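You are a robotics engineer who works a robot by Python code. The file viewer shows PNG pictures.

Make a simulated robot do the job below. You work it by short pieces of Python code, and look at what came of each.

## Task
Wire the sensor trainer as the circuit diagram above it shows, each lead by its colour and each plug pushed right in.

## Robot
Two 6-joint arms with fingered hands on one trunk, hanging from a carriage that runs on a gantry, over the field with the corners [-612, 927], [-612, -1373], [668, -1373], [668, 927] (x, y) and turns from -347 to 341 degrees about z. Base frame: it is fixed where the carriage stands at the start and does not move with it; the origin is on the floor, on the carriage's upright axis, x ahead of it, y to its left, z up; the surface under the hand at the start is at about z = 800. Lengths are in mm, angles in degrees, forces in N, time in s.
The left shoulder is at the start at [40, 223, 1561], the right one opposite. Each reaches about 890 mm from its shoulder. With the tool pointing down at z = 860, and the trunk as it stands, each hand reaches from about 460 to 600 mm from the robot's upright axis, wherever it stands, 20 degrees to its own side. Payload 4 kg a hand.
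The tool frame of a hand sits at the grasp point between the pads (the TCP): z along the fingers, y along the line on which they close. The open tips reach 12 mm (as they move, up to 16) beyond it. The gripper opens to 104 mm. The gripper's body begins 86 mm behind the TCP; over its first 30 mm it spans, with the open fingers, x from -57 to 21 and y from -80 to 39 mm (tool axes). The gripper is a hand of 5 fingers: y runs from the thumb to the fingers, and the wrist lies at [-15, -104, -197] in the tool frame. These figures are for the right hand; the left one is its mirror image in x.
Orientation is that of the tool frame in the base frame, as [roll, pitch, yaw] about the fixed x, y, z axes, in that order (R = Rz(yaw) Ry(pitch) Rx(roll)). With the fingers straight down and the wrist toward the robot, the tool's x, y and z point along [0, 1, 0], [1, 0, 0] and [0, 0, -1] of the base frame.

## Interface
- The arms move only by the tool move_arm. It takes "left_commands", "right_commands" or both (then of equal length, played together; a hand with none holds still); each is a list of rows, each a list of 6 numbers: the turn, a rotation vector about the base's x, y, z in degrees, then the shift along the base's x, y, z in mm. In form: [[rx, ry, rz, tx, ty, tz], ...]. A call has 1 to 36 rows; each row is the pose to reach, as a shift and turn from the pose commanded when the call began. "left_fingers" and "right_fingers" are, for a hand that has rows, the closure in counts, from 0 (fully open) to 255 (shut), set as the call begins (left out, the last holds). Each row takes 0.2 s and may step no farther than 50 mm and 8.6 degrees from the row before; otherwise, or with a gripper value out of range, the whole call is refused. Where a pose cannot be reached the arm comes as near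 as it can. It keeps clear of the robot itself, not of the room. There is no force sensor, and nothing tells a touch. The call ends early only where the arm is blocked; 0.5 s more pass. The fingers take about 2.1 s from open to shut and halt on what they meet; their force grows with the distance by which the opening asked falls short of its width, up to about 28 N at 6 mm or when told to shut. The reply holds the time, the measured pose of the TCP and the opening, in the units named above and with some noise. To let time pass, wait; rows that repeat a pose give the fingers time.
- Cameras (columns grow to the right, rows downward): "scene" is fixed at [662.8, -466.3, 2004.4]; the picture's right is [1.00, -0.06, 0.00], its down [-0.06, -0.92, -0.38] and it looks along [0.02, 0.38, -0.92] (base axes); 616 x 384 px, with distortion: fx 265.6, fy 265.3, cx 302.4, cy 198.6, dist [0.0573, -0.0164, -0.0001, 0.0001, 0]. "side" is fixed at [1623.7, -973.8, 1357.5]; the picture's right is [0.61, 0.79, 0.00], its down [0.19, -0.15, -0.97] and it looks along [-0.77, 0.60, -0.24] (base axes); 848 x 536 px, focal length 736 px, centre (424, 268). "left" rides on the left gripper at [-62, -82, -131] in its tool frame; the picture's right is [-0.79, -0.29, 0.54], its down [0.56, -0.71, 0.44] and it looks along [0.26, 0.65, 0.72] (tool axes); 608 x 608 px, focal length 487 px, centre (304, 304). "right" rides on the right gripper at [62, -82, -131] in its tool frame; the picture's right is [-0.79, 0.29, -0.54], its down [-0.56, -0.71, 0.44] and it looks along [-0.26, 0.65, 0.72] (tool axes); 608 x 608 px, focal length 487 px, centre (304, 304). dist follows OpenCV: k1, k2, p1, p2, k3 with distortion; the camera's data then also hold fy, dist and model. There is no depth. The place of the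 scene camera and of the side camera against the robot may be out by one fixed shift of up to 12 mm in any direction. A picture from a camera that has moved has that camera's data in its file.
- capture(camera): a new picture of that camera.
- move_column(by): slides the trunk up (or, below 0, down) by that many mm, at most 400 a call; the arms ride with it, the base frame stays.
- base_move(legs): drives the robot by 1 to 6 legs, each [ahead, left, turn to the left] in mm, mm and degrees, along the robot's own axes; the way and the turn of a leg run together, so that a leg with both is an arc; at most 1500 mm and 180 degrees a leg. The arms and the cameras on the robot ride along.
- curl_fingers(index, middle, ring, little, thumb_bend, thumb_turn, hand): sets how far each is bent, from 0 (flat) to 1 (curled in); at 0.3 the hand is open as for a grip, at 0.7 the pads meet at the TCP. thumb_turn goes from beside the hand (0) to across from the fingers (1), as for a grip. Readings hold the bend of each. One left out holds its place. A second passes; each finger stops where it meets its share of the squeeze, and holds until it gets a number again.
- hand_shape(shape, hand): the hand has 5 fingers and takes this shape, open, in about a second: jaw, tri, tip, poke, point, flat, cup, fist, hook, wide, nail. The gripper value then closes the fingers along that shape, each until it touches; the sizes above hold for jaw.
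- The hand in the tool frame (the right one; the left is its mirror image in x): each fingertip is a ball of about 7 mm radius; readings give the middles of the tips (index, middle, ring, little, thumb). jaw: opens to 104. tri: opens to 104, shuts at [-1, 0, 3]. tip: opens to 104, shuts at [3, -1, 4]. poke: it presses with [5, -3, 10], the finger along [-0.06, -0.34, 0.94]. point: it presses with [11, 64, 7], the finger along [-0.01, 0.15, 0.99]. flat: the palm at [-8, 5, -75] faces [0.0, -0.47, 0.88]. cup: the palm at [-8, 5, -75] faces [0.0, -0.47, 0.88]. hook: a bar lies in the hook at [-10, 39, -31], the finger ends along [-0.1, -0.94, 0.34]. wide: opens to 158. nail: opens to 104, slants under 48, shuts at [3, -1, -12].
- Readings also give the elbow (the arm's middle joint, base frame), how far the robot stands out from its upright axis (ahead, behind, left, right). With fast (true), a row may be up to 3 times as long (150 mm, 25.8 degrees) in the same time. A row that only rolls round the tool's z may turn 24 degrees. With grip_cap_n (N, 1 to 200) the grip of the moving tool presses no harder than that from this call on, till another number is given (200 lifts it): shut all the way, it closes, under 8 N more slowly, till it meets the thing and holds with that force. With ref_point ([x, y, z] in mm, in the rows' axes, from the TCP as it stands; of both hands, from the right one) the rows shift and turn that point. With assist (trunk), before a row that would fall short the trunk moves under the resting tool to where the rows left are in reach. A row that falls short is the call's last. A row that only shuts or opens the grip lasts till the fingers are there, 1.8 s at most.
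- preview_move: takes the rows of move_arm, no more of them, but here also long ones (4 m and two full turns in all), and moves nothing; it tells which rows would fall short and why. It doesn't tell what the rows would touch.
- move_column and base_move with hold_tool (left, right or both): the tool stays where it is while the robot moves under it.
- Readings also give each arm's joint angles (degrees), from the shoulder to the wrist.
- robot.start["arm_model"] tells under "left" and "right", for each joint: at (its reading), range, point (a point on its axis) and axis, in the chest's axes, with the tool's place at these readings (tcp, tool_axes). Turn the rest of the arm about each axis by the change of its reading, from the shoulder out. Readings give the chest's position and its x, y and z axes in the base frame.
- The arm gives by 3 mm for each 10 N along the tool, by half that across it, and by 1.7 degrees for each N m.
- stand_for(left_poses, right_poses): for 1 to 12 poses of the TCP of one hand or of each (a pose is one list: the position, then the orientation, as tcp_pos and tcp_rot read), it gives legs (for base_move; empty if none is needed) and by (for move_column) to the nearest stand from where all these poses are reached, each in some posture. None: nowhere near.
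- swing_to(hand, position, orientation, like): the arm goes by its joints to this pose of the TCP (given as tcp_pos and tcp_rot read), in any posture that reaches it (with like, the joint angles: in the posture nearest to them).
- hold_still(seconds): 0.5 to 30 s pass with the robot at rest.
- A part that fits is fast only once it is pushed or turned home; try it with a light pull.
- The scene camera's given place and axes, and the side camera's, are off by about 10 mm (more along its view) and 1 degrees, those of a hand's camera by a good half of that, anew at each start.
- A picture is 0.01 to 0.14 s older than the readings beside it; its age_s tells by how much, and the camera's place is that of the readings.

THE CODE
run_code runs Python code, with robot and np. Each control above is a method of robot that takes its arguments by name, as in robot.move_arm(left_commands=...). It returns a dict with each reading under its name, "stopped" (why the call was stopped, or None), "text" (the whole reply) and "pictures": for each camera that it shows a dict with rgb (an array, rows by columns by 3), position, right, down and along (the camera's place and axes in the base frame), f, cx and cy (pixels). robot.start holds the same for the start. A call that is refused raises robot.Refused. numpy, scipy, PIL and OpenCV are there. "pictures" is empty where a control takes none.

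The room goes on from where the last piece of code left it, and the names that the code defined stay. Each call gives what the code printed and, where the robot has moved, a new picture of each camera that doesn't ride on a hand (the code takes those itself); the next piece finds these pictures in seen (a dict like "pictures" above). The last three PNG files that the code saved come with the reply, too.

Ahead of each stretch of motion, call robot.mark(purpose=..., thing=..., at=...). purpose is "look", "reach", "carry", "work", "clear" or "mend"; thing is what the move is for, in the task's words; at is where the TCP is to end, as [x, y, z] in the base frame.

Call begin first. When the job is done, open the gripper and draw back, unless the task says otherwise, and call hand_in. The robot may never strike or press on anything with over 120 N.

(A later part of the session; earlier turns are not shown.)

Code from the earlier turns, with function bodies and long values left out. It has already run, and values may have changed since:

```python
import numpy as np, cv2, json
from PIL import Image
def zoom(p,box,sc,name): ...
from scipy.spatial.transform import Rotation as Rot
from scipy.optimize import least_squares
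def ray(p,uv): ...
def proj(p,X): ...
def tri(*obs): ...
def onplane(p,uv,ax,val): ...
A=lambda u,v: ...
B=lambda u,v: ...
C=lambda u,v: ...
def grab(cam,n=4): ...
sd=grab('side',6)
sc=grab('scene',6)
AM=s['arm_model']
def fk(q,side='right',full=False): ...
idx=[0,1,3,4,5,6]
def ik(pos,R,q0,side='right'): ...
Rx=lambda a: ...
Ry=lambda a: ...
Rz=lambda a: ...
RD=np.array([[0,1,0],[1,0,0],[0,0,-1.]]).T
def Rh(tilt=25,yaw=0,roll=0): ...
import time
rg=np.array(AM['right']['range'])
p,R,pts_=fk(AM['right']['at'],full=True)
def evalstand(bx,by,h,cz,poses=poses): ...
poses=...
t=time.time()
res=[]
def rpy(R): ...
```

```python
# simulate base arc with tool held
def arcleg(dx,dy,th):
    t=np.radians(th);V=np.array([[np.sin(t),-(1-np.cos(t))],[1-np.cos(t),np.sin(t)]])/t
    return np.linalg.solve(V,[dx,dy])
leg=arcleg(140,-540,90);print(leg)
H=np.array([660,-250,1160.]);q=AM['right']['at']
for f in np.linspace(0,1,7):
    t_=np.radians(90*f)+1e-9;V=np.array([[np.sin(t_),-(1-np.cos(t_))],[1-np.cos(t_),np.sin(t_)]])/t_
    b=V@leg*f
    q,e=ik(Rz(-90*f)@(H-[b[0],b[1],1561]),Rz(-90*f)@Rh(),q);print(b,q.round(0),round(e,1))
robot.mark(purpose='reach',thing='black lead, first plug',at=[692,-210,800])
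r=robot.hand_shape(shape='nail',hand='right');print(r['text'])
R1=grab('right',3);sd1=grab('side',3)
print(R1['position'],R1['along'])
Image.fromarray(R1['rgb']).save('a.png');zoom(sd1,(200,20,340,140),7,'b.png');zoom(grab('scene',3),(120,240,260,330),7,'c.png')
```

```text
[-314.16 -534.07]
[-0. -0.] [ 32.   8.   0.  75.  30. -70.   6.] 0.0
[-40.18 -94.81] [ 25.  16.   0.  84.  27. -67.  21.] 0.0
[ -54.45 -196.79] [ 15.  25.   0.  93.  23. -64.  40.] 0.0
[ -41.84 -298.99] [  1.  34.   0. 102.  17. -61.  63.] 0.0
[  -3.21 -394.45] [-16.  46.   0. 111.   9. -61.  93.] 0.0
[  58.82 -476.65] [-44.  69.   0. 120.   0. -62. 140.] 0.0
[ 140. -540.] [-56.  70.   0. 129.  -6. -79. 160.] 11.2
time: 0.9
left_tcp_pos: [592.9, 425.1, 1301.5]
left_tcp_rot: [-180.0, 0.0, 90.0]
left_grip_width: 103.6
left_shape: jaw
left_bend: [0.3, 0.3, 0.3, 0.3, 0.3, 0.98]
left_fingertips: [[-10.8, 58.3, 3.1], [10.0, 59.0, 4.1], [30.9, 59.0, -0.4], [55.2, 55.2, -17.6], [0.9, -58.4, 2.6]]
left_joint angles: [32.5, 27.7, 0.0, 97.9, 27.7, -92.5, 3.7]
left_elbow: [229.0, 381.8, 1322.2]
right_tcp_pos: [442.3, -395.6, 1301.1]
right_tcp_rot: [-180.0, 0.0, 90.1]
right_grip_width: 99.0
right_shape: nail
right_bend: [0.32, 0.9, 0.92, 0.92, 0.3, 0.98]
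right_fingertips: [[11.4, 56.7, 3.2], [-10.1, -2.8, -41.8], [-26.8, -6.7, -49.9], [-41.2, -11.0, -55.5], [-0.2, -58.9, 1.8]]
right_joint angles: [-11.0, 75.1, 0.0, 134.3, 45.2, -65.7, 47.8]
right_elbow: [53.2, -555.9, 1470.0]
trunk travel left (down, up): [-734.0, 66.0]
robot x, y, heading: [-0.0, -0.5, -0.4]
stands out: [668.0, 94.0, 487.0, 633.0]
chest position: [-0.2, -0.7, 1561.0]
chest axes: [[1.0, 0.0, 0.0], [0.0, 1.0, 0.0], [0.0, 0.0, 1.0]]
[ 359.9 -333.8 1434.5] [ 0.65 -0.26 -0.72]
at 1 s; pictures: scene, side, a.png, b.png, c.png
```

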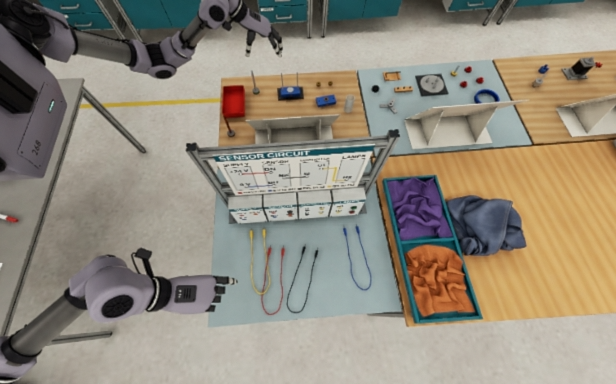

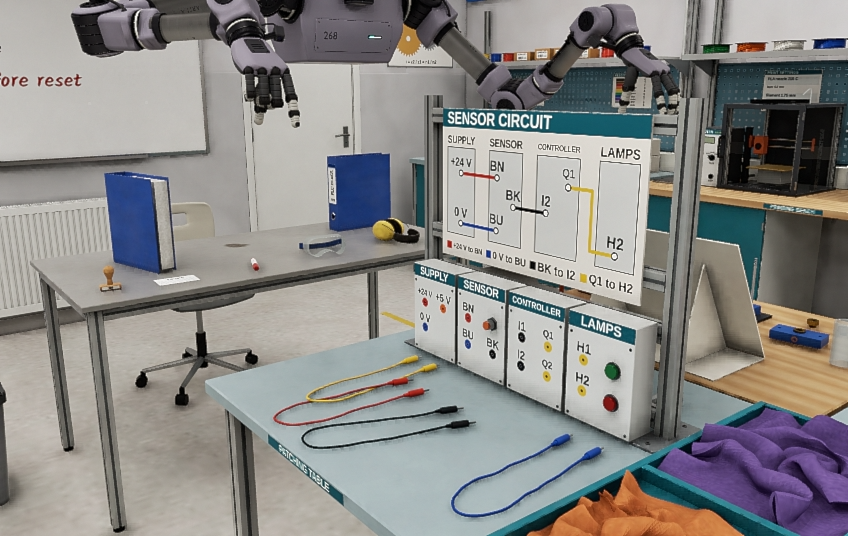

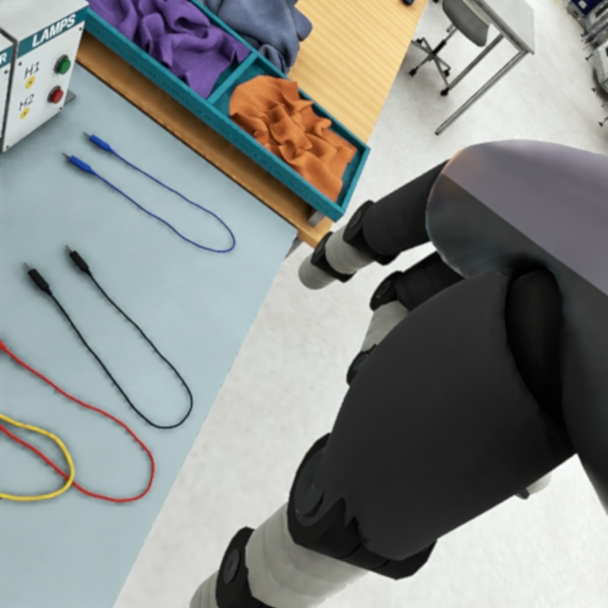

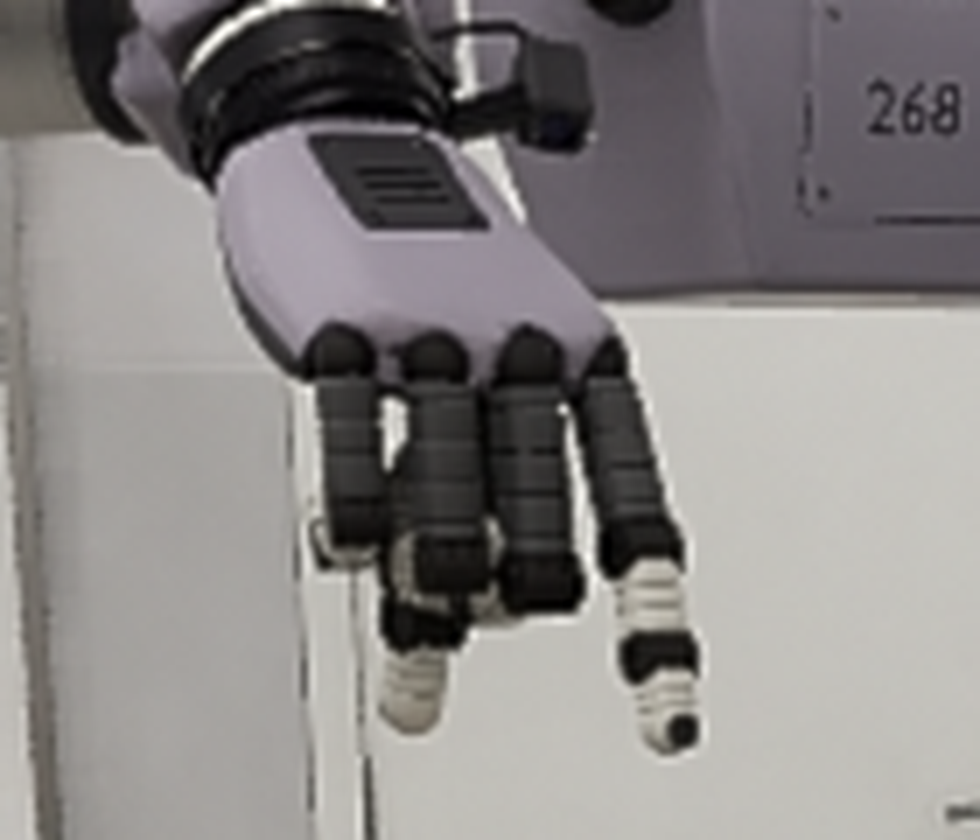

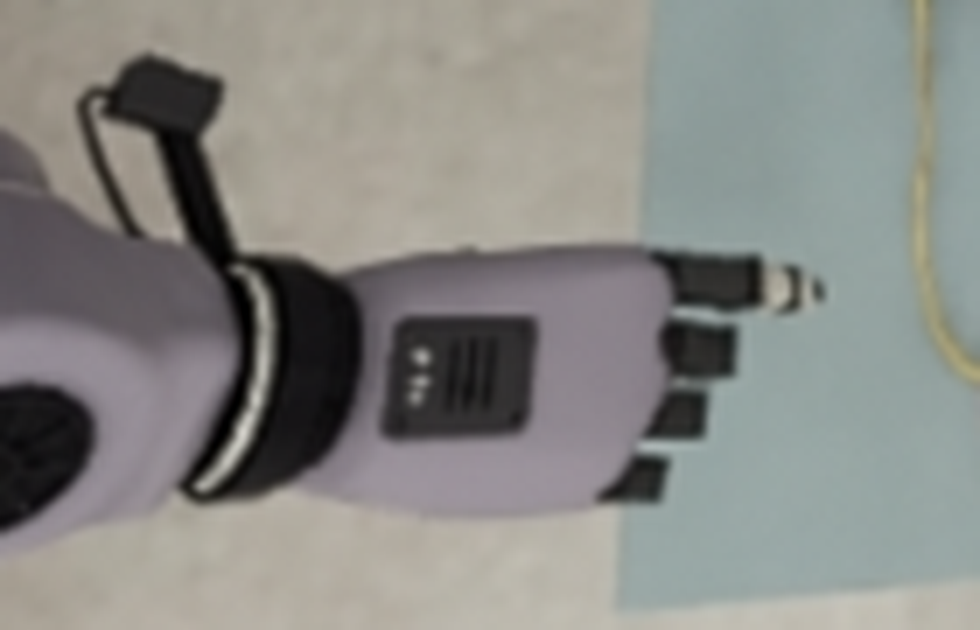

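```python
H=np.array([670,-195,1110.]);q=AM['right']['at']
for f in np.linspace(0,1,7):
    t_=np.radians(90*f)+1e-9;V=np.array([[np.sin(t_),-(1-np.cos(t_))],[1-np.cos(t_),np.sin(t_)]])/t_
    b=V@leg*f
    q,e=ik(Rz(-90*f)@(H-[b[0],b[1],1561]),Rz(-90*f)@Rh(),q);print(b,q.round(0),round(e,1))
def Rof(r): return Rot.from_euler('xyz',r['right_tcp_rot'],degrees=True).as_matrix()
CMD={'p':np.array([441.8,-395.3,1301.6]),'R':RD.copy()}
LAST={'r':r}
def rows_for(way,step=30,astep=6,ease=True,nmin=1):
    # way: list of (pos,R); smooth polyline sampled with ease in/out
    P=[CMD['p']]+[np.array(w[0],float) for w in way];Rs=[CMD['R']]+[w[1] for w in way]
    L=[max(np.linalg.norm(P[i+1]-P[i])/step,np.degrees(Rot.from_matrix(Rs[i+1]@Rs[i].T).magnitude())/astep,1e-6) for i in range(len(way))]
    S=np.r_[0,np.cumsum(L)];n=max(nmin,int(np.ceil(S[-1]*(1.25 if ease else 1)-1e-6)))
    out=[]
    for k in range(1,n+1):
        u=k/n
        if ease and n>2: u=0.5*u+0.5*(u*u*(3-2*u))
        sv=u*S[-1];i=min(np.searchsorted(S,sv,side='right')-1,len(way)-1);f=(sv-S[i])/L[i]
        p=P[i]+(P[i+1]-P[i])*f
        Rr=Rot.from_rotvec(Rot.from_matrix(Rs[i+1]@Rs[i].T).as_rotvec()*f).as_matrix()@Rs[i]
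        out.append([float(x) for x in np.r_[Rot.from_matrix(Rr@CMD['R'].T).as_rotvec(degrees=True),p-CMD['p']]])
    return out
def show(r):
    print('t',r['time'],'stop',r['stopped'],'pos',r['right_tcp_pos'],'rot',r['right_tcp_rot'],'w',r['right_grip_width'],'tips',r['right_fingertips'][0],r['right_fingertips'][4],'q',r['right_joint angles'],'chest',r['chest position'])
    print('   meas-cmd',np.array(r['right_tcp_pos'])-CMD['p'],Rot.from_matrix(Rof(r)@CMD['R'].T).as_rotvec(degrees=True))
def go(way,fingers=None,step=30,astep=6,ease=True,nmin=1,**kw):
    rows=rows_for(way,step,astep,ease,nmin)
    if fingers is not None: kw['right_fingers']=int(fingers)
    r=robot.move_arm(right_commands=rows,**kw)
    CMD['p']=np.array(way[-1][0],float);CMD['R']=way[-1][1];LAST['r']=r
    show(r)
    if r['stopped']: print(r['text'])
    return r
VIEWS={}
def look(name,n=4,fixed=False):
    p=grab('right',n);p['read']={k:v for k,v in LAST['r'].items() if k not in('pictures','text')};p['cmd']=(CMD['p'].copy(),CMD['R'].copy())
    if fixed: p['side']=grab('side',n);p['scene']=grab('scene',n)
    VIEWS[name]=p;return p
v=look('v0',6,True)
print(robot.preview_move(right_commands=rows_for([(H,Rh())]))['text'])
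```

```text
[-0. -0.] [ 33.   1.   0.  66.  24. -61.   4.] 0.0
[-40.18 -94.81] [ 28.   8.   0.  72.  20. -58.  18.] 0.0
[ -54.45 -196.79] [ 20.  14.   0.  80.  15. -57.  36.] 0.0
[ -41.84 -298.99] [ 10.  21.   0.  88.   9. -57.  56.] 0.0
[  -3.21 -394.45] [ -2.  29.   0.  97.   2. -59.  78.] 0.0
[  58.82 -476.65] [-16.  36.   0. 105.  -4. -64. 103.] 0.0
[ 140. -540.] [-30.  42.   0. 114.  -9. -73. 126.] 0.0
every row is in reach
right fingertips at the last pose, as now bent (base frame): [[727.0, -184.0, 1112.0], [666.0, -222.0, 1144.0], [663.0, -240.0, 1145.0], [659.0, -256.0, 1142.0], [611.0, -194.0, 1109.0]]
at 1 s; pictures: scene, side
```

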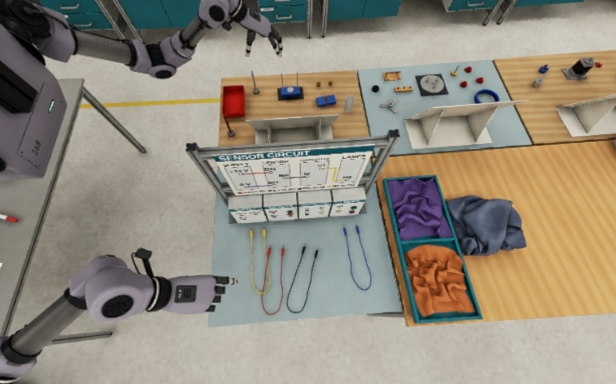

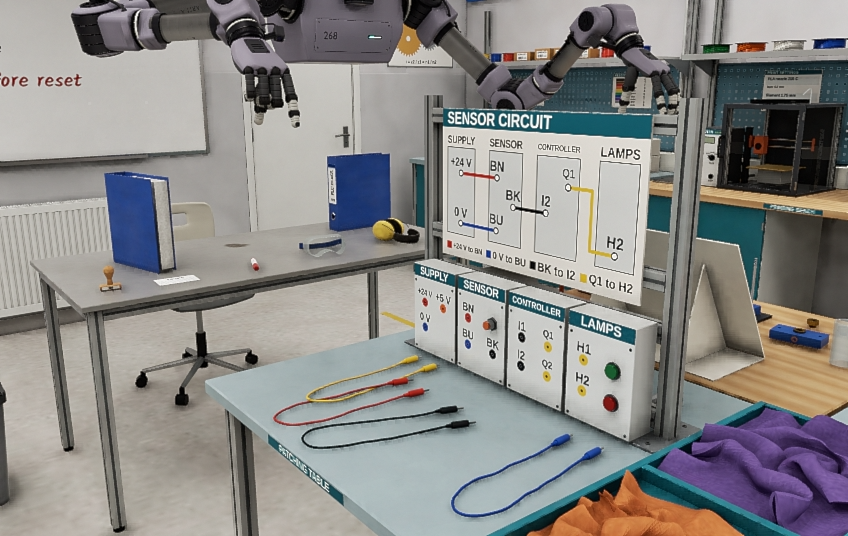

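```python
robot.mark(purpose='reach',thing='black lead, first plug',at=[692,-210,800])
go([([530,-285,1215],Rh(18))],fingers=188,step=35)
v=look('v1',6,True);Image.fromarray(v['rgb']).save('a.png')
go([(H,Rh())],step=35)
v=look('v2',6,True);Image.fromarray(v['rgb']).save('b.png')
uv=proj(v['side'],H);print(uv)
zoom(v['side'],(int(uv[0])-70,int(uv[1])-100,int(uv[0])+70,int(uv[1])+40),7,'c.png')
print(LAST['r']['text'])
```

```text
t 2.7 stop None pos [530.4, -285.7, 1214.3] rot [180.0, -18.1, 90.1] w 27.7 tips [8.6, 19.5, -11.7] [1.1, -21.8, -12.9] q [13.3, 18.5, 0.0, 113.5, 31.1, -85.6, 17.3] chest [-0.0, 0.4, 1559.6]
   meas-cmd [ 0.4 -0.7 -0.7] [0.1 0.  0.1]
t 5.1 stop None pos [670.5, -194.1, 1108.7] rot [-179.8, -25.2, 90.1] w 27.8 tips [7.5, 20.0, -11.6] [1.2, -21.2, -12.5] q [33.2, 1.3, 0.0, 65.6, 24.3, -61.5, 3.6] chest [-0.0, 0.5, 1559.6]
   meas-cmd [ 0.5  0.9 -1.3] [0.2  0.18 0.18]
[442.22 238.  ]
time: 5.1
left_tcp_pos: [592.9, 425.0, 1301.4]
left_tcp_rot: [-180.0, 0.0, 90.0]
left_grip_width: 103.6
left_shape: jaw
left_bend: [0.3, 0.3, 0.3, 0.3, 0.3, 0.98]
left_fingertips: [[-10.8, 58.3, 3.1], [10.0, 59.0, 4.1], [30.9, 59.0, -0.4], [55.2, 55.2, -17.6], [0.9, -58.4, 2.6]]
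left_joint angles: [32.7, 27.8, 0.0, 98.0, 27.7, -92.7, 3.7]
left_elbow: [229.3, 382.2, 1320.8]
right_tcp_pos: [670.5, -194.1, 1108.7]
right_tcp_rot: [-179.8, -25.2, 90.1]
right_grip_width: 27.8
right_shape: nail
right_bend: [0.71, 0.93, 0.95, 0.96, 0.5, 1.0]
right_fingertips: [[7.5, 20.0, -11.6], [-9.6, -2.5, -47.0], [-26.1, -7.0, -55.5], [-41.5, -10.0, -62.0], [1.2, -21.2, -12.5]]
right_joint angles: [33.2, 1.3, 0.0, 65.6, 24.3, -61.5, 3.6]
right_elbow: [254.2, -232.2, 1290.0]
right joints allow a turn about the tool's z of: [80.0, -50.0]
trunk travel left (down, up): [-734.0, 66.0]
robot x, y, heading: [-0.0, -0.5, -0.4]
stands out: [732.0, 94.0, 487.0, 342.0]
chest position: [-0.0, 0.5, 1559.6]
chest axes: [[1.0, 0.0, 0.0], [0.0, 1.0, -0.0001], [0.0, 0.0001, 1.0]]
at 5 s; pictures: scene, side, a.png, b.png, c.png
```

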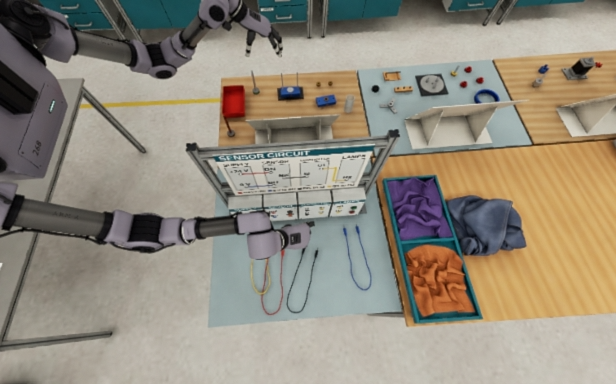

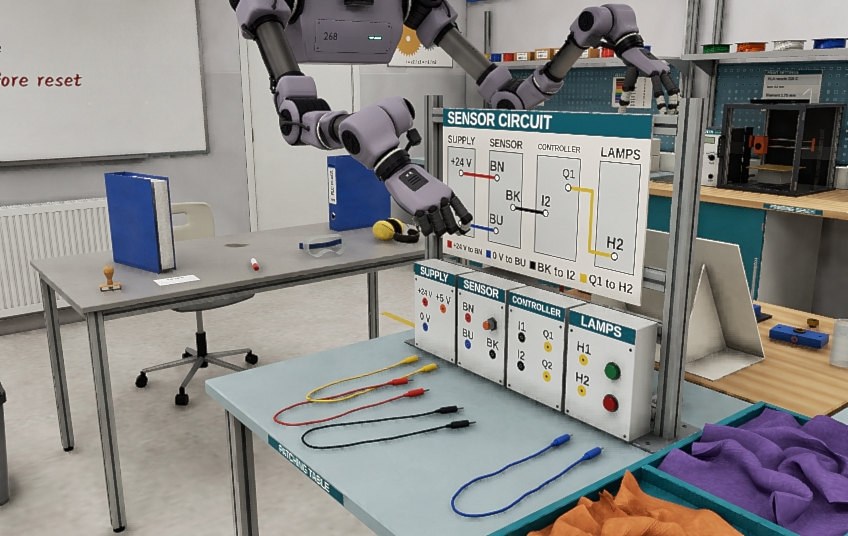

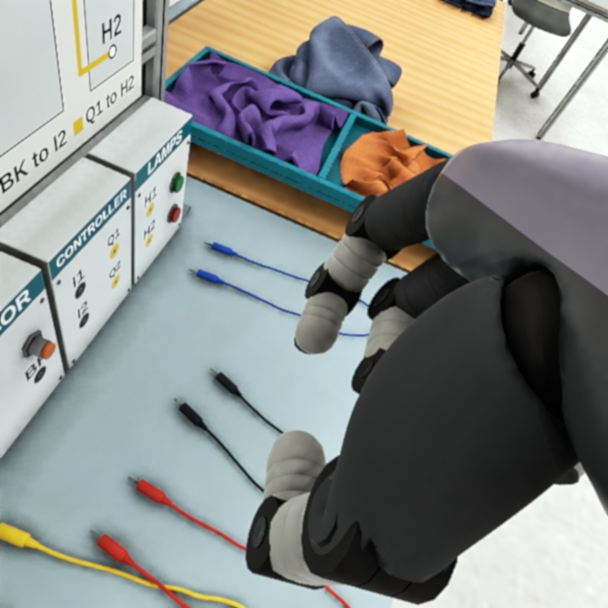

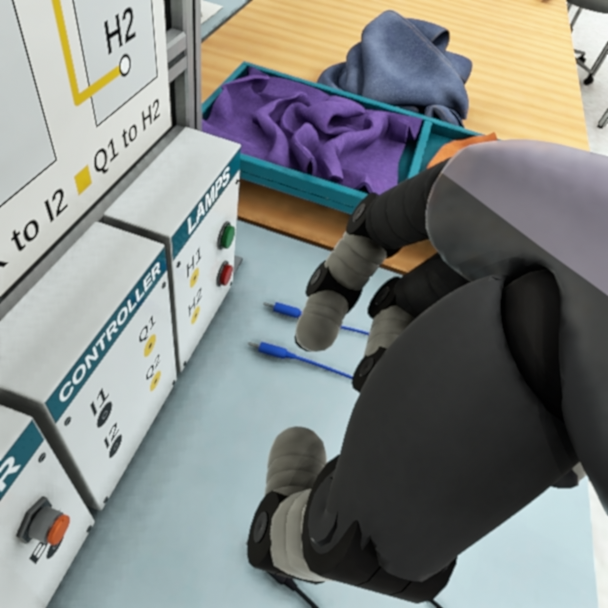

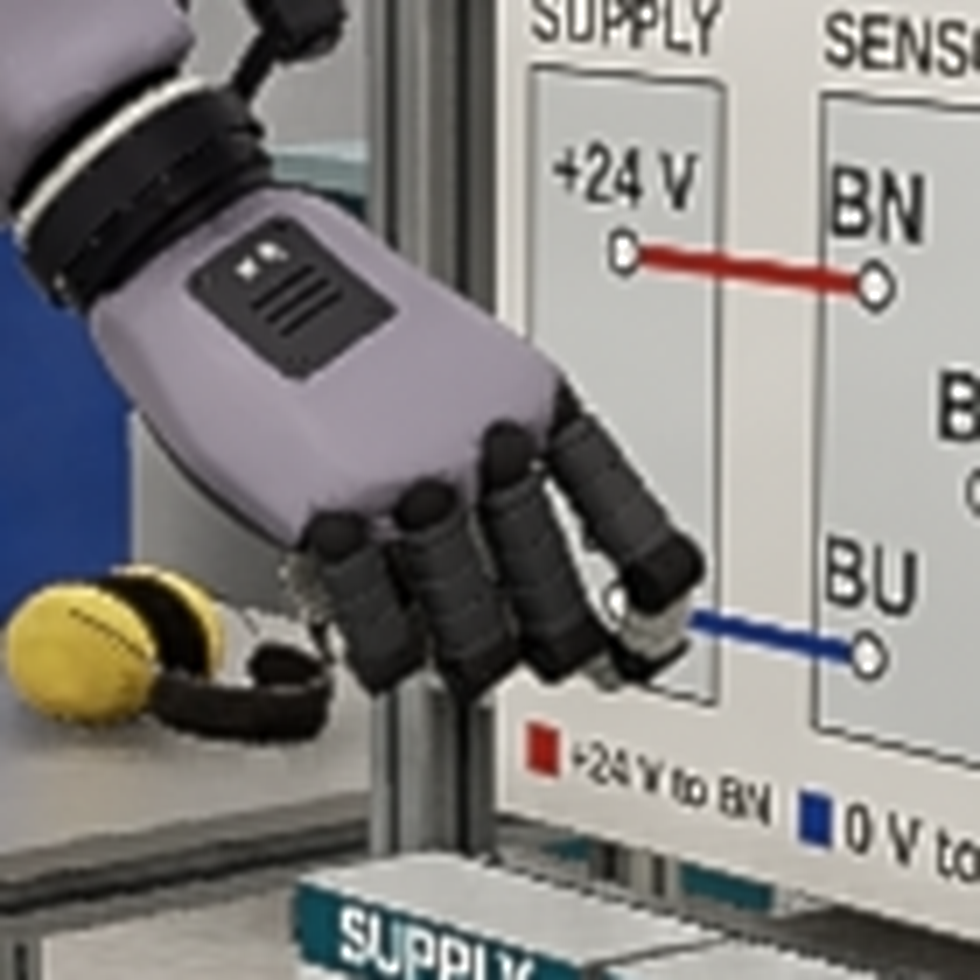

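```python
robot.mark(purpose='reach',thing='black lead, first plug',at=[692,-210,800])
r=robot.base_move(legs=[[float(leg[0]),float(leg[1]),90.0]],hold_tool='right');LAST['r']=r
print(r['text'])
v=look('v3',6,True);Image.fromarray(v['rgb']).save('a.png')
```

```text
time: 18.3
left_tcp_pos: [-285.1, 37.5, 1302.1]
left_tcp_rot: [180.0, 0.0, -178.9]
left_grip_width: 103.6
left_shape: jaw
left_bend: [0.3, 0.3, 0.3, 0.3, 0.3, 0.98]
left_fingertips: [[-10.8, 58.3, 3.1], [10.0, 59.0, 4.1], [30.9, 59.0, -0.4], [55.2, 55.2, -17.6], [0.9, -58.4, 2.6]]
left_joint angles: [32.7, 27.8, 0.0, 98.0, 27.7, -92.7, 3.7]
left_elbow: [-236.5, -322.4, 1320.8]
right_tcp_pos: [676.1, -190.1, 1109.6]
right_tcp_rot: [179.8, -25.1, 91.2]
right_grip_width: 27.8
right_shape: nail
right_bend: [0.71, 0.93, 0.95, 0.96, 0.5, 1.0]
right_fingertips: [[7.5, 20.0, -11.6], [-9.6, -2.5, -47.0], [-26.1, -7.0, -55.5], [-41.5, -10.0, -62.0], [1.2, -21.2, -12.5]]
right_joint angles: [-30.4, 41.9, 0.0, 114.3, -9.0, -72.8, 126.3]
right_elbow: [604.3, -600.6, 1323.8]
trunk travel left (down, up): [-733.0, 67.0]
robot x, y, heading: [151.0, -546.0, 91.2]
stands out: [668.0, 132.0, 487.0, 593.0]
chest position: [150.6, -546.8, 1558.8]
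chest axes: [[-0.0194, 0.9998, 0.0], [-0.9998, -0.0194, 0.0], [0.0, 0.0, 1.0]]
cut short: leg 1
at 18 s; pictures: scene, side, a.png
```

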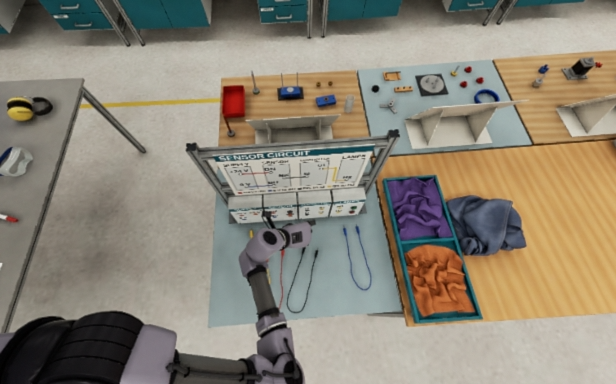

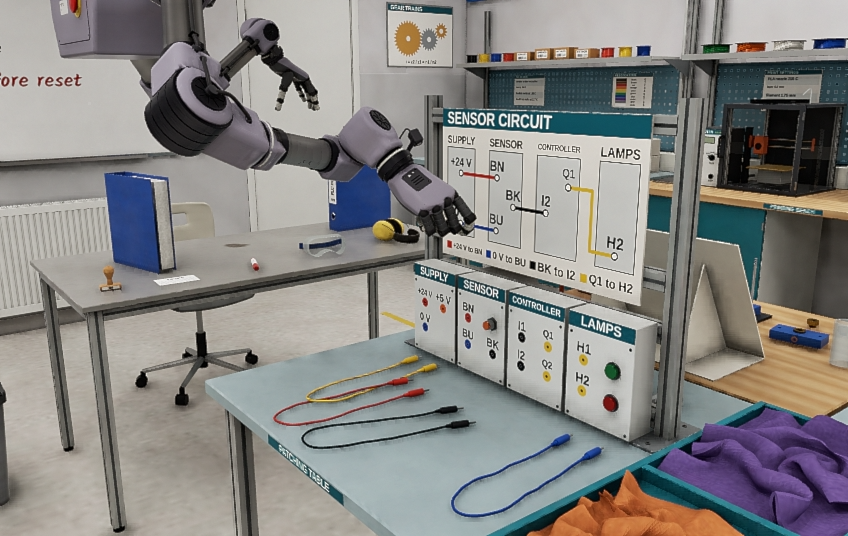

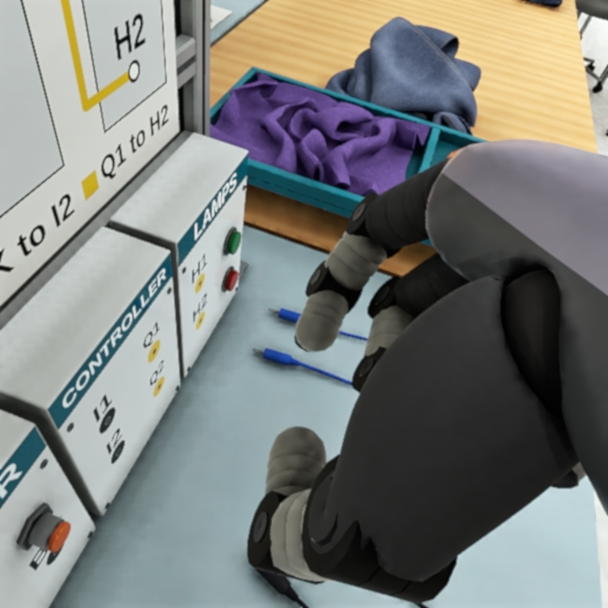

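```python
CMD['p']=np.array([675.8,-190.6,1110.5]);CMD['R']=Rz(1.1)@Rh()
robot.mark(purpose='reach',thing='black lead, first plug',at=[692,-210,800])
r=robot.move_column(by=-225);LAST['r']=r;CMD['p'][2]-=225;show(r)
v=look('v4',6,True);Image.fromarray(v['rgb']).save('a.png')
for k,v in VIEWS.items():
    rd=v['read'];R=Rof(rd);Rc=np.c_[v['right'],v['down'],v['along']]
    print(k,R.T@(v['position']-rd['right_tcp_pos']),(R.T@Rc).T.round(4).tolist())
```

```text
t 21.3 stop None pos [674.0, -191.1, 886.2] rot [179.8, -25.2, 91.2] w 27.8 tips [7.5, 20.0, -11.6] [1.2, -21.2, -12.5] q [-30.5, 42.0, 0.0, 114.5, -8.9, -72.9, 126.5] chest [151.4, -547.0, 1334.5]
   meas-cmd [-1.8 -0.5  0.7] [ 0.2  -0.18  0.02]
v0 [  61.94  -82.29 -133.4 ] [[-0.7885, 0.288, -0.5434], [-0.5581, -0.7063, 0.4355], [-0.2584, 0.6467, 0.7176]]
v1 [  59.79  -81.97 -132.27] [[-0.7882, 0.2892, -0.5432], [-0.5591, -0.7052, 0.4359], [-0.257, 0.6473, 0.7176]]
v2 [  61.41  -80.86 -131.07] [[-0.7884, 0.2873, -0.5439], [-0.5581, -0.706, 0.436], [-0.2588, 0.6473, 0.717]]
v3 [  60.17  -83.39 -131.67] [[-0.7881, 0.2906, -0.5426], [-0.56, -0.7045, 0.436], [-0.2555, 0.6475, 0.718]]
v4 [  61.35  -80.16 -130.45] [[-0.7865, 0.2922, -0.5441], [-0.5621, -0.7037, 0.4346], [-0.2559, 0.6476, 0.7177]]
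at 21 s; pictures: scene, side, a.png
```

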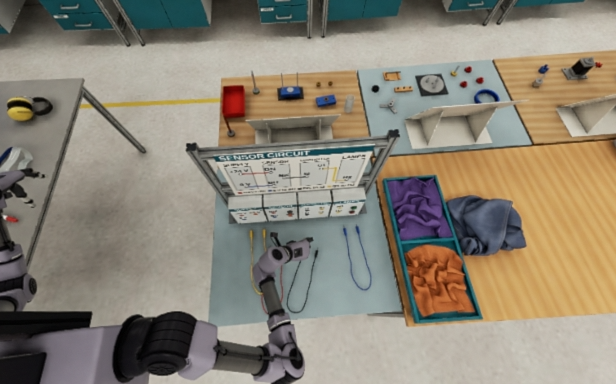

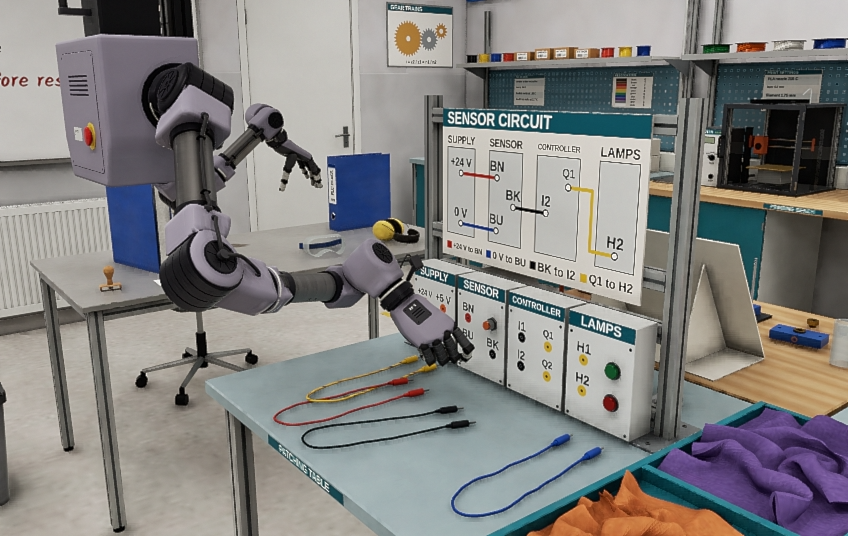

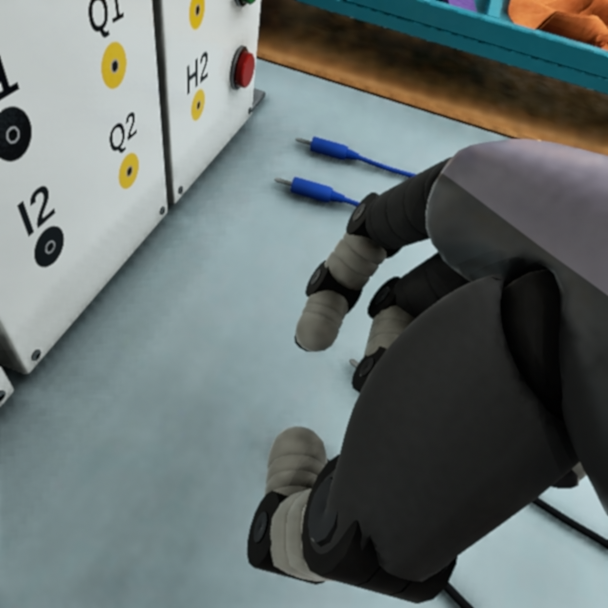

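```python
def rect(p,y0,x0,x1,z0,z1,sc_=2,ax=1):
    xs=np.arange(x0,x1,1/sc_);zs=np.arange(z1,z0,-1/sc_)
    X,Z=np.meshgrid(xs,zs)
    P=np.c_[X.ravel(),np.full(X.size,y0),Z.ravel()] if ax==1 else np.c_[X.ravel(),Z.ravel(),np.full(X.size,y0)]
    uv=proj(p,P).astype(np.float32)
    uv[((P-p['position'])@p['along'])<10]=-100
    return cv2.remap(p['rgb'],uv[:,0].reshape(X.shape)-.5,uv[:,1].reshape(X.shape)-.5,cv2.INTER_CUBIC,borderValue=(255,0,255))
ims=[rect(VIEWS[k],-58,380,980,790,1000,1.6) for k in('v0','v1','v2','v3','v4')]+[rect(VIEWS['v0']['side'],-58,380,980,790,1000,1.6)]
Image.fromarray(np.vstack([np.hstack(ims[0:2]),np.hstack(ims[2:4]),np.hstack(ims[4:6])])).save('a.png')
zoom(VIEWS['v4'],(0,0,300,420),3,'b.png')
```

```text
at 21 s; pictures: a.png, b.png
```

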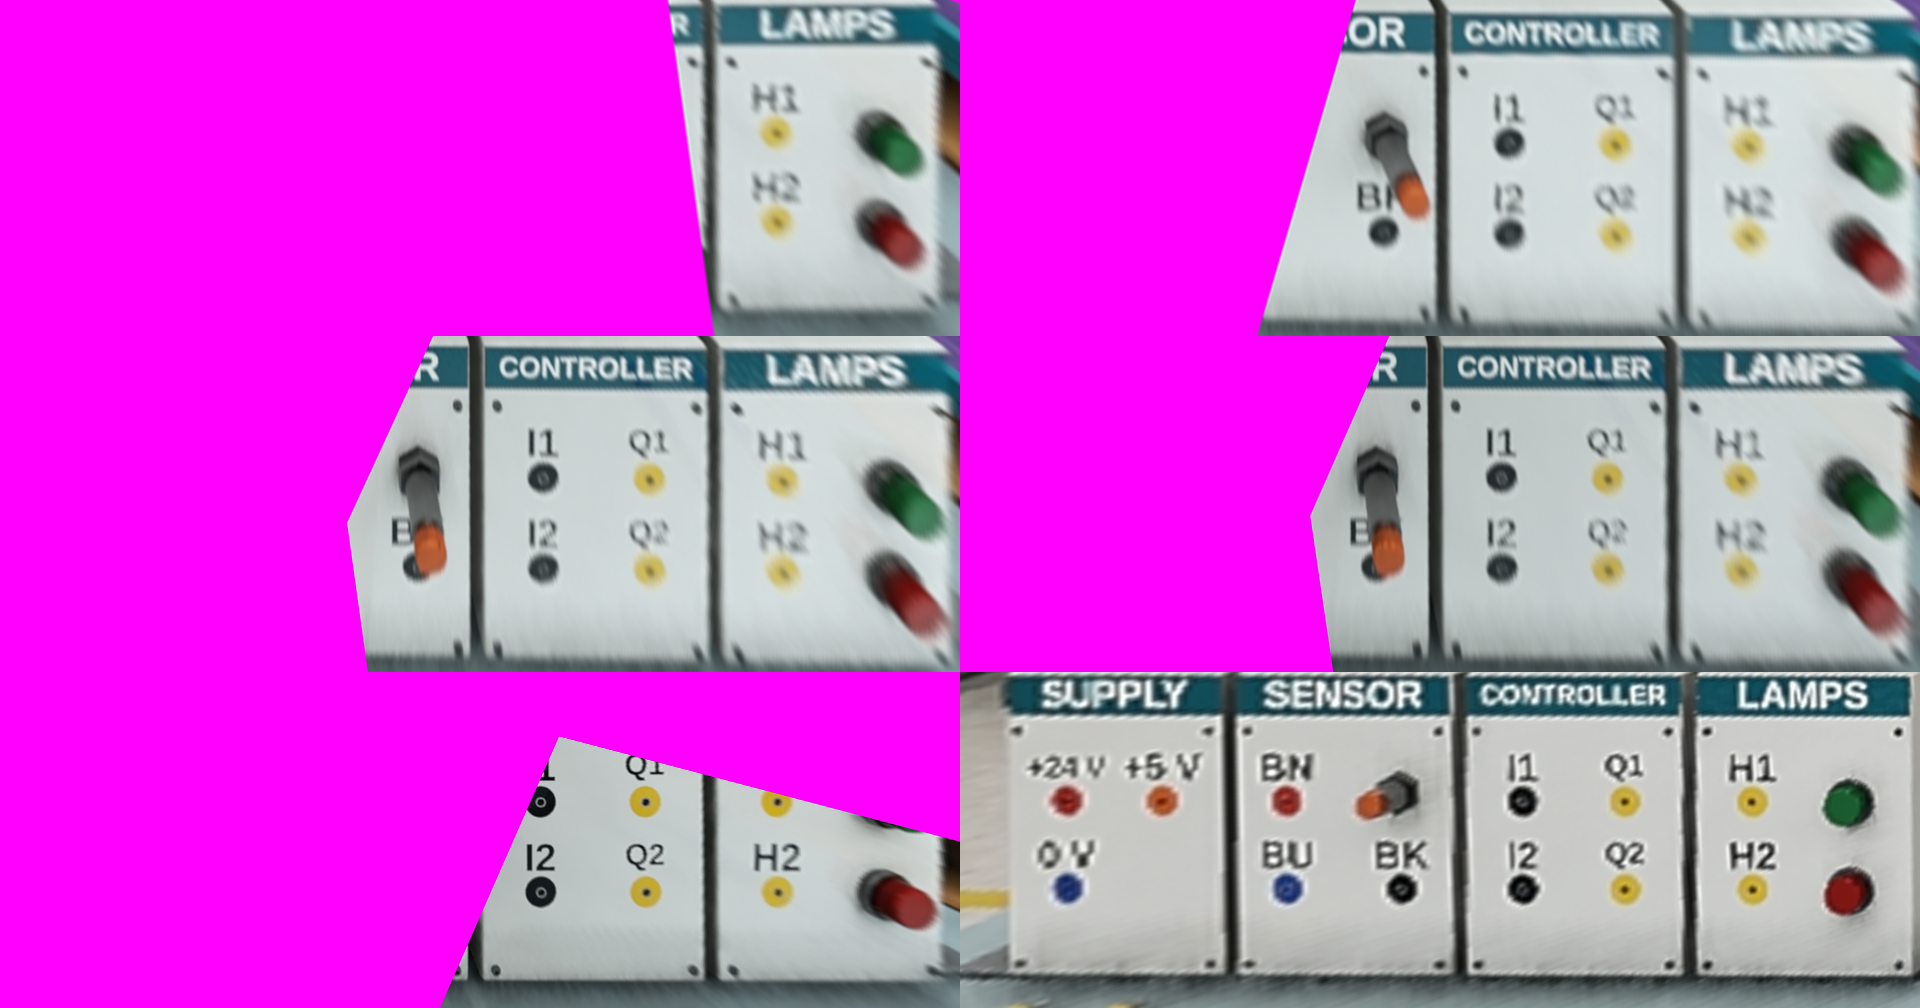

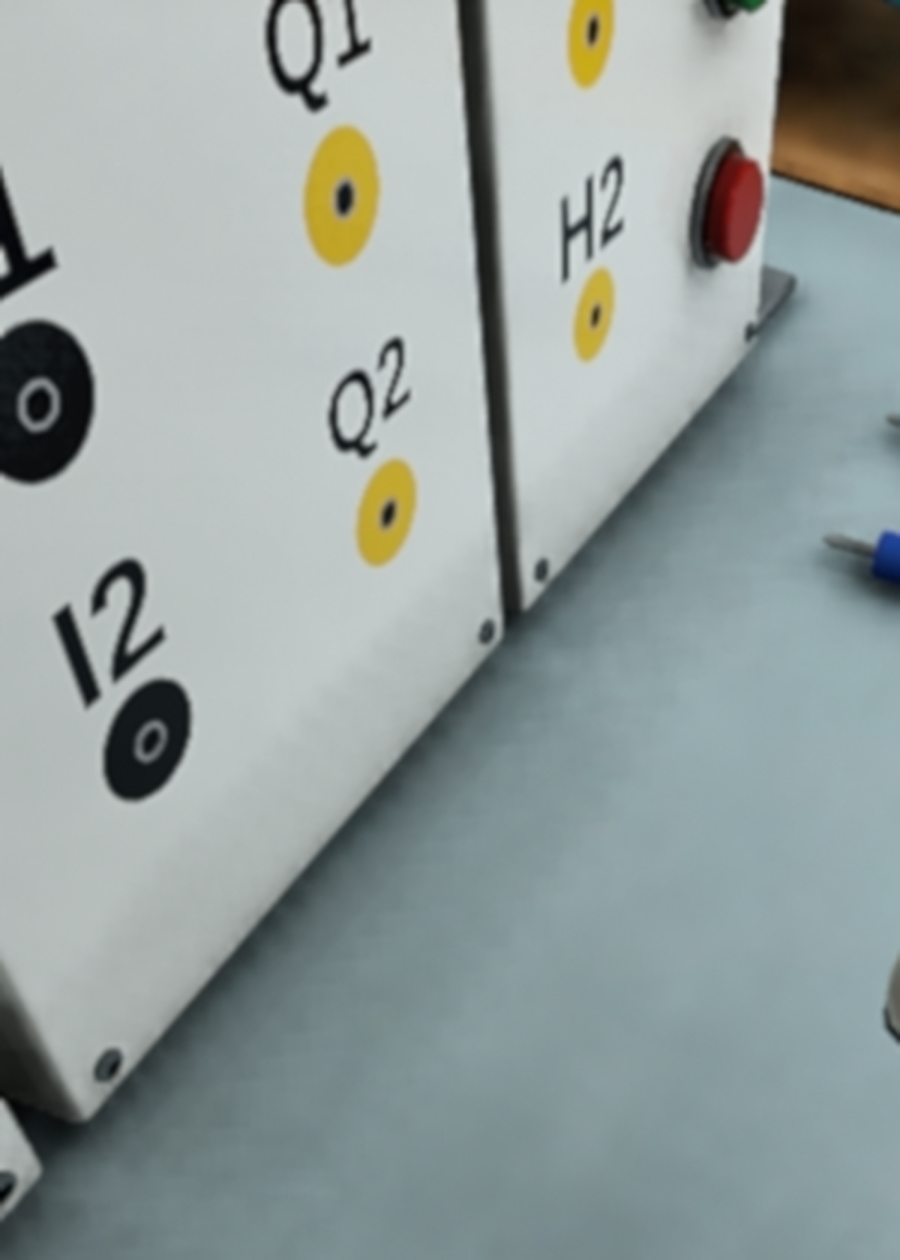

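```python
from scipy import ndimage as ndi
RC0=np.array([[-0.7882,0.2890,-0.5433],[-0.5590,-0.7055,0.4357],[-0.2572,0.6472,0.7176]]).T
U,_,Vt=np.linalg.svd(RC0);RC0=U@Vt
TC0=np.array([61.4,-81.8,-131.6])
def toolpose(v):
    rd=v['read'];R1=Rof(rd);p1=np.array(rd['right_tcp_pos'])
    Rc=np.c_[v['right'],v['down'],v['along']];R2=Rc@RC0.T;p2=v['position']-R2@TC0
    return (p1+p2)/2,Rot.from_matrix([R1,R2]).mean().as_matrix()
def mkcam(base,pos,Rc):
    c={k:base[k] for k in('f','cx','cy','fy','dist','rgb') if k in base}
    c['position']=pos;c['right'],c['down'],c['along']=Rc.T;return c
rv=lambda w:Rot.from_rotvec(w,degrees=True).as_matrix()
CAL={'he':np.zeros(6),'side':np.zeros(6),'scene':np.zeros(6),'views':{}}
def handcam(v,he=None,d=None):
    he=CAL['he'] if he is None else he
    d=np.zeros(6) if d is None else d
    if 'tp' not in v: v['tp']=toolpose(v)
    p,R=v['tp'];p=p+d[:3];R=rv(d[3:])@R
    return mkcam(v,p+R@(TC0+he[:3]),R@RC0@rv(he[3:]))
def fixcam(b,d): return mkcam(b,b['position']+d[:3],np.c_[b['right'],b['down'],b['along']]@rv(d[3:]))
SOCK={'24V':(446,916),'5V':(506,916),'0V':(446,861),'BN':(584,916),'BU':(584,861),'BK':(655,861),'I1':(731,916),'I2':(731,861),'Q1':(795,916),'Q2':(795,861),'H1':(875,916),'H2':(875,861)}
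def blob(cam,X,rad=9.5,search=9,dbg=False):
    # centre of a socket disc near X on the plane y=X[1]
    k=5;w=rad+search+3
    uvc=proj(cam,X);h_,w_=cam['rgb'].shape[:2]
    if not(0<uvc[0]<w_ and 0<uvc[1]<h_) or (X-cam['position'])@cam['along']<20: return None
    im=rect(cam,X[1],X[0]-w,X[0]+w,X[2]-w,X[2]+w,k).astype(float)
    bad=(im[...,0]>250)&(im[...,1]<5)
    b=im[...,2] if True else im.min(2)
    g=im.min(2);bg=np.percentile(g[~bad],80)
    a=np.clip(1-g/bg,0,1);a[bad]=0
    yy,xx=np.mgrid[:a.shape[0],:a.shape[1]]
    n=int(rad*k*1.3);ky,kx=np.mgrid[-n:n+1,-n:n+1];rr=np.hypot(kx,ky)/k
    ker=((rr<rad)&(rr>4)).astype(float);ker/=ker.sum();k2=((rr>rad)&(rr<rad*1.3)).astype(float);ker-=k2/k2.sum()
    sc_=cv2.filter2D(a,-1,ker);sc_[np.hypot(xx-w*k,yy-w*k)>search*k]=-9
    cy,cx=np.unravel_index(sc_.argmax(),sc_.shape)
    # radial edge points, robust circle fit
    th=np.linspace(0,2*np.pi,72,endpoint=False);rs=np.arange(rad-4,rad+3.2,.1)
    for it in range(2):
        prof=ndi.map_coordinates(a,[cy+np.outer(np.sin(th),rs*k),cx+np.outer(np.cos(th),rs*k)],order=1)
        bd=ndi.map_coordinates(ndi.binary_dilation(bad,iterations=6).astype(float),[cy+np.outer(np.sin(th),rs*k),cx+np.outer(np.cos(th),rs*k)],order=0).max(1)>0
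        hi=np.median(prof[:,:8]);lo=np.median(prof[:,-5:]);mid=(hi+lo)/2
        E=[]
        for j in range(len(th)):
            if bd[j] or prof[j,0]<mid: continue
            ii=np.where(prof[j]<mid)[0]
            if len(ii)==0: continue
            i=ii[0];r_=rs[i-1]+.1*(prof[j,i-1]-mid)/(prof[j,i-1]-prof[j,i]);E.append((cx/k+r_*np.cos(th[j]),cy/k+r_*np.sin(th[j])))
        if len(E)<40 or hi-lo<.2: return None
        E=np.array(E);f=least_squares(lambda c:np.hypot(E[:,0]-c[0],E[:,1]-c[1])-c[2],[cx/k,cy/k,rad],loss='cauchy',f_scale=.25)
        cx,cy=f.x[0]*k,f.x[1]*k
    Xc=np.array([X[0]-w+f.x[0],X[1],X[2]+w-f.x[1]])
    return proj(cam,Xc),Xc,f.x[2],np.median(np.abs(f.fun)),len(E)
OBS={}
off={'v0':(-10,2),'v1':(-2,-6),'v2':(-10,-6),'v3':(-11,-5),'v4':(-12,2),'side':(0,3)}
for k in off:
    cam=VIEWS['v0']['side'] if k=='side' else VIEWS[k]
    for n,(x,z) in SOCK.items():
        if n=='BK' and k in('v2','v3'): continue
        b=blob(cam,np.array([x+off[k][0],-58,z+off[k][1]],float))
        if b is not None:
            OBS[(k,n)]=b[0];print(k,n,b[0],b[1],round(b[2],2),round(b[3],2),b[4])
```

```text
v0 H1 [30.15 82.45] [864.52 -58.   917.5 ] 9.01 0.1 72
v0 H2 [ 24.78 113.2 ] [865.17 -58.   861.88] 8.9 0.11 72
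v1 BK [ 40.16 374.68] [644.55 -58.   855.44] 8.9 0.16 72
v1 I1 [ 80.38 290.32] [723.01 -58.   910.88] 9.01 0.17 72
v1 I2 [ 84.2 320.5] [722.91 -58.   854.31] 8.98 0.15 72
v1 Q1 [114.42 251.04] [789.24 -58.   910.13] 9.17 0.08 72
v1 Q2 [115.65 281.77] [789.41 -58.   853.41] 9.13 0.16 72
v1 H1 [150.21 209.82] [872.1  -58.   909.07] 9.04 0.22 72
v1 H2 [149.16 240.52] [872.8  -58.   852.27] 8.93 0.21 72
v2 I1 [104.69 414.53] [719.18 -58.   911.79] 9.12 0.17 72
v2 I2 [115.65 446.27] [719.32 -58.   855.  ] 8.85 0.22 72
v2 Q1 [150.   345.55] [785.49 -58.   910.94] 9.27 0.11 72
v2 Q2 [155.42 380.97] [785.62 -58.   854.12] 9.19 0.1 72
v2 H1 [194.51 277.82] [868.66 -58.   909.82] 9.1 0.1 72
v2 H2 [195.53 315.25] [869.01 -58.   852.78] 9.14 0.23 72
v3 I1 [107.53 420.43] [718.13 -58.   912.08] 9.12 0.23 72
v3 I2 [117.93 452.09] [718.25 -58.   855.27] 8.85 0.24 72
v3 Q1 [154.12 351.32] [784.32 -58.   911.51] 9.21 0.12 72
v3 Q2 [158.99 386.56] [784.56 -58.   854.66] 9.18 0.11 72
v3 H1 [199.89 283.36] [867.39 -58.   910.93] 9.19 0.14 72
v3 H2 [200.35 320.59] [867.96 -58.   853.81] 9.07 0.22 72
v4 I1 [ 12.08 134.69] [717.31 -58.   919.17] 9.65 0.04 45
v4 I2 [ 49.63 246.8 ] [717.69 -58.   862.89] 9.49 0.04 72
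v4 Q1 [114.26  65.88] [782.91 -58.   919.21] 9.52 0.08 72
v4 Q2 [129.02 171.1 ] [783.34 -58.   862.85] 9.41 0.07 72
v4 H1 [197.1   10.63] [865.03 -58.   918.98] 9.18 0.06 44
v4 H2 [198.11 105.15] [865.52 -58.   862.85] 9.34 0.07 72
side 24V [425.16 302.12] [446.66 -58.   919.84] 9.0 0.2 72
side 5V [443.04 308.64] [506.24 -58.   919.76] 9.23 0.09 72
side 0V [425.3  326.92] [447.18 -58.   865.08] 8.95 0.16 72
side BN [468.05 317.78] [583.94 -58.   919.62] 9.07 0.17 72
side BU [467.85 344.29] [584.53 -58.   864.78] 9.01 0.19 72
side BK [492.51 354.32] [655.98 -58.   864.69] 8.89 0.15 72
side I1 [521.65 337.38] [731.39 -58.   919.37] 8.97 0.19 72
side I2 [520.8  365.89] [731.64 -58.   864.48] 8.92 0.15 72
side Q1 [547.86 346.95] [795.4  -58.   919.27] 9.22 0.1 72
side Q2 [546.75 376.44] [795.72 -58.   864.43] 9.23 0.1 72
side H1 [583.43 359.94] [875.09 -58.   919.15] 9.25 0.08 72
side H2 [581.82 390.72] [875.25 -58.   864.31] 9.24 0.08 72
at 21 s; pictures: none, as the robot has not moved
```

```python
ims=[rect(VIEWS[k],807,420,990,-270,-80,3,ax=2) for k in('v0','v1','v2')]
Image.fromarray(np.vstack(ims)).save('a.png')
zoom(VIEWS['v1'],(0,360,280,608),5,'b.png')
zoom(VIEWS['v4'],(260,120,380,220),10,'c.png')
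```

```text
at 21 s; pictures: a.png, b.png, c.png
```

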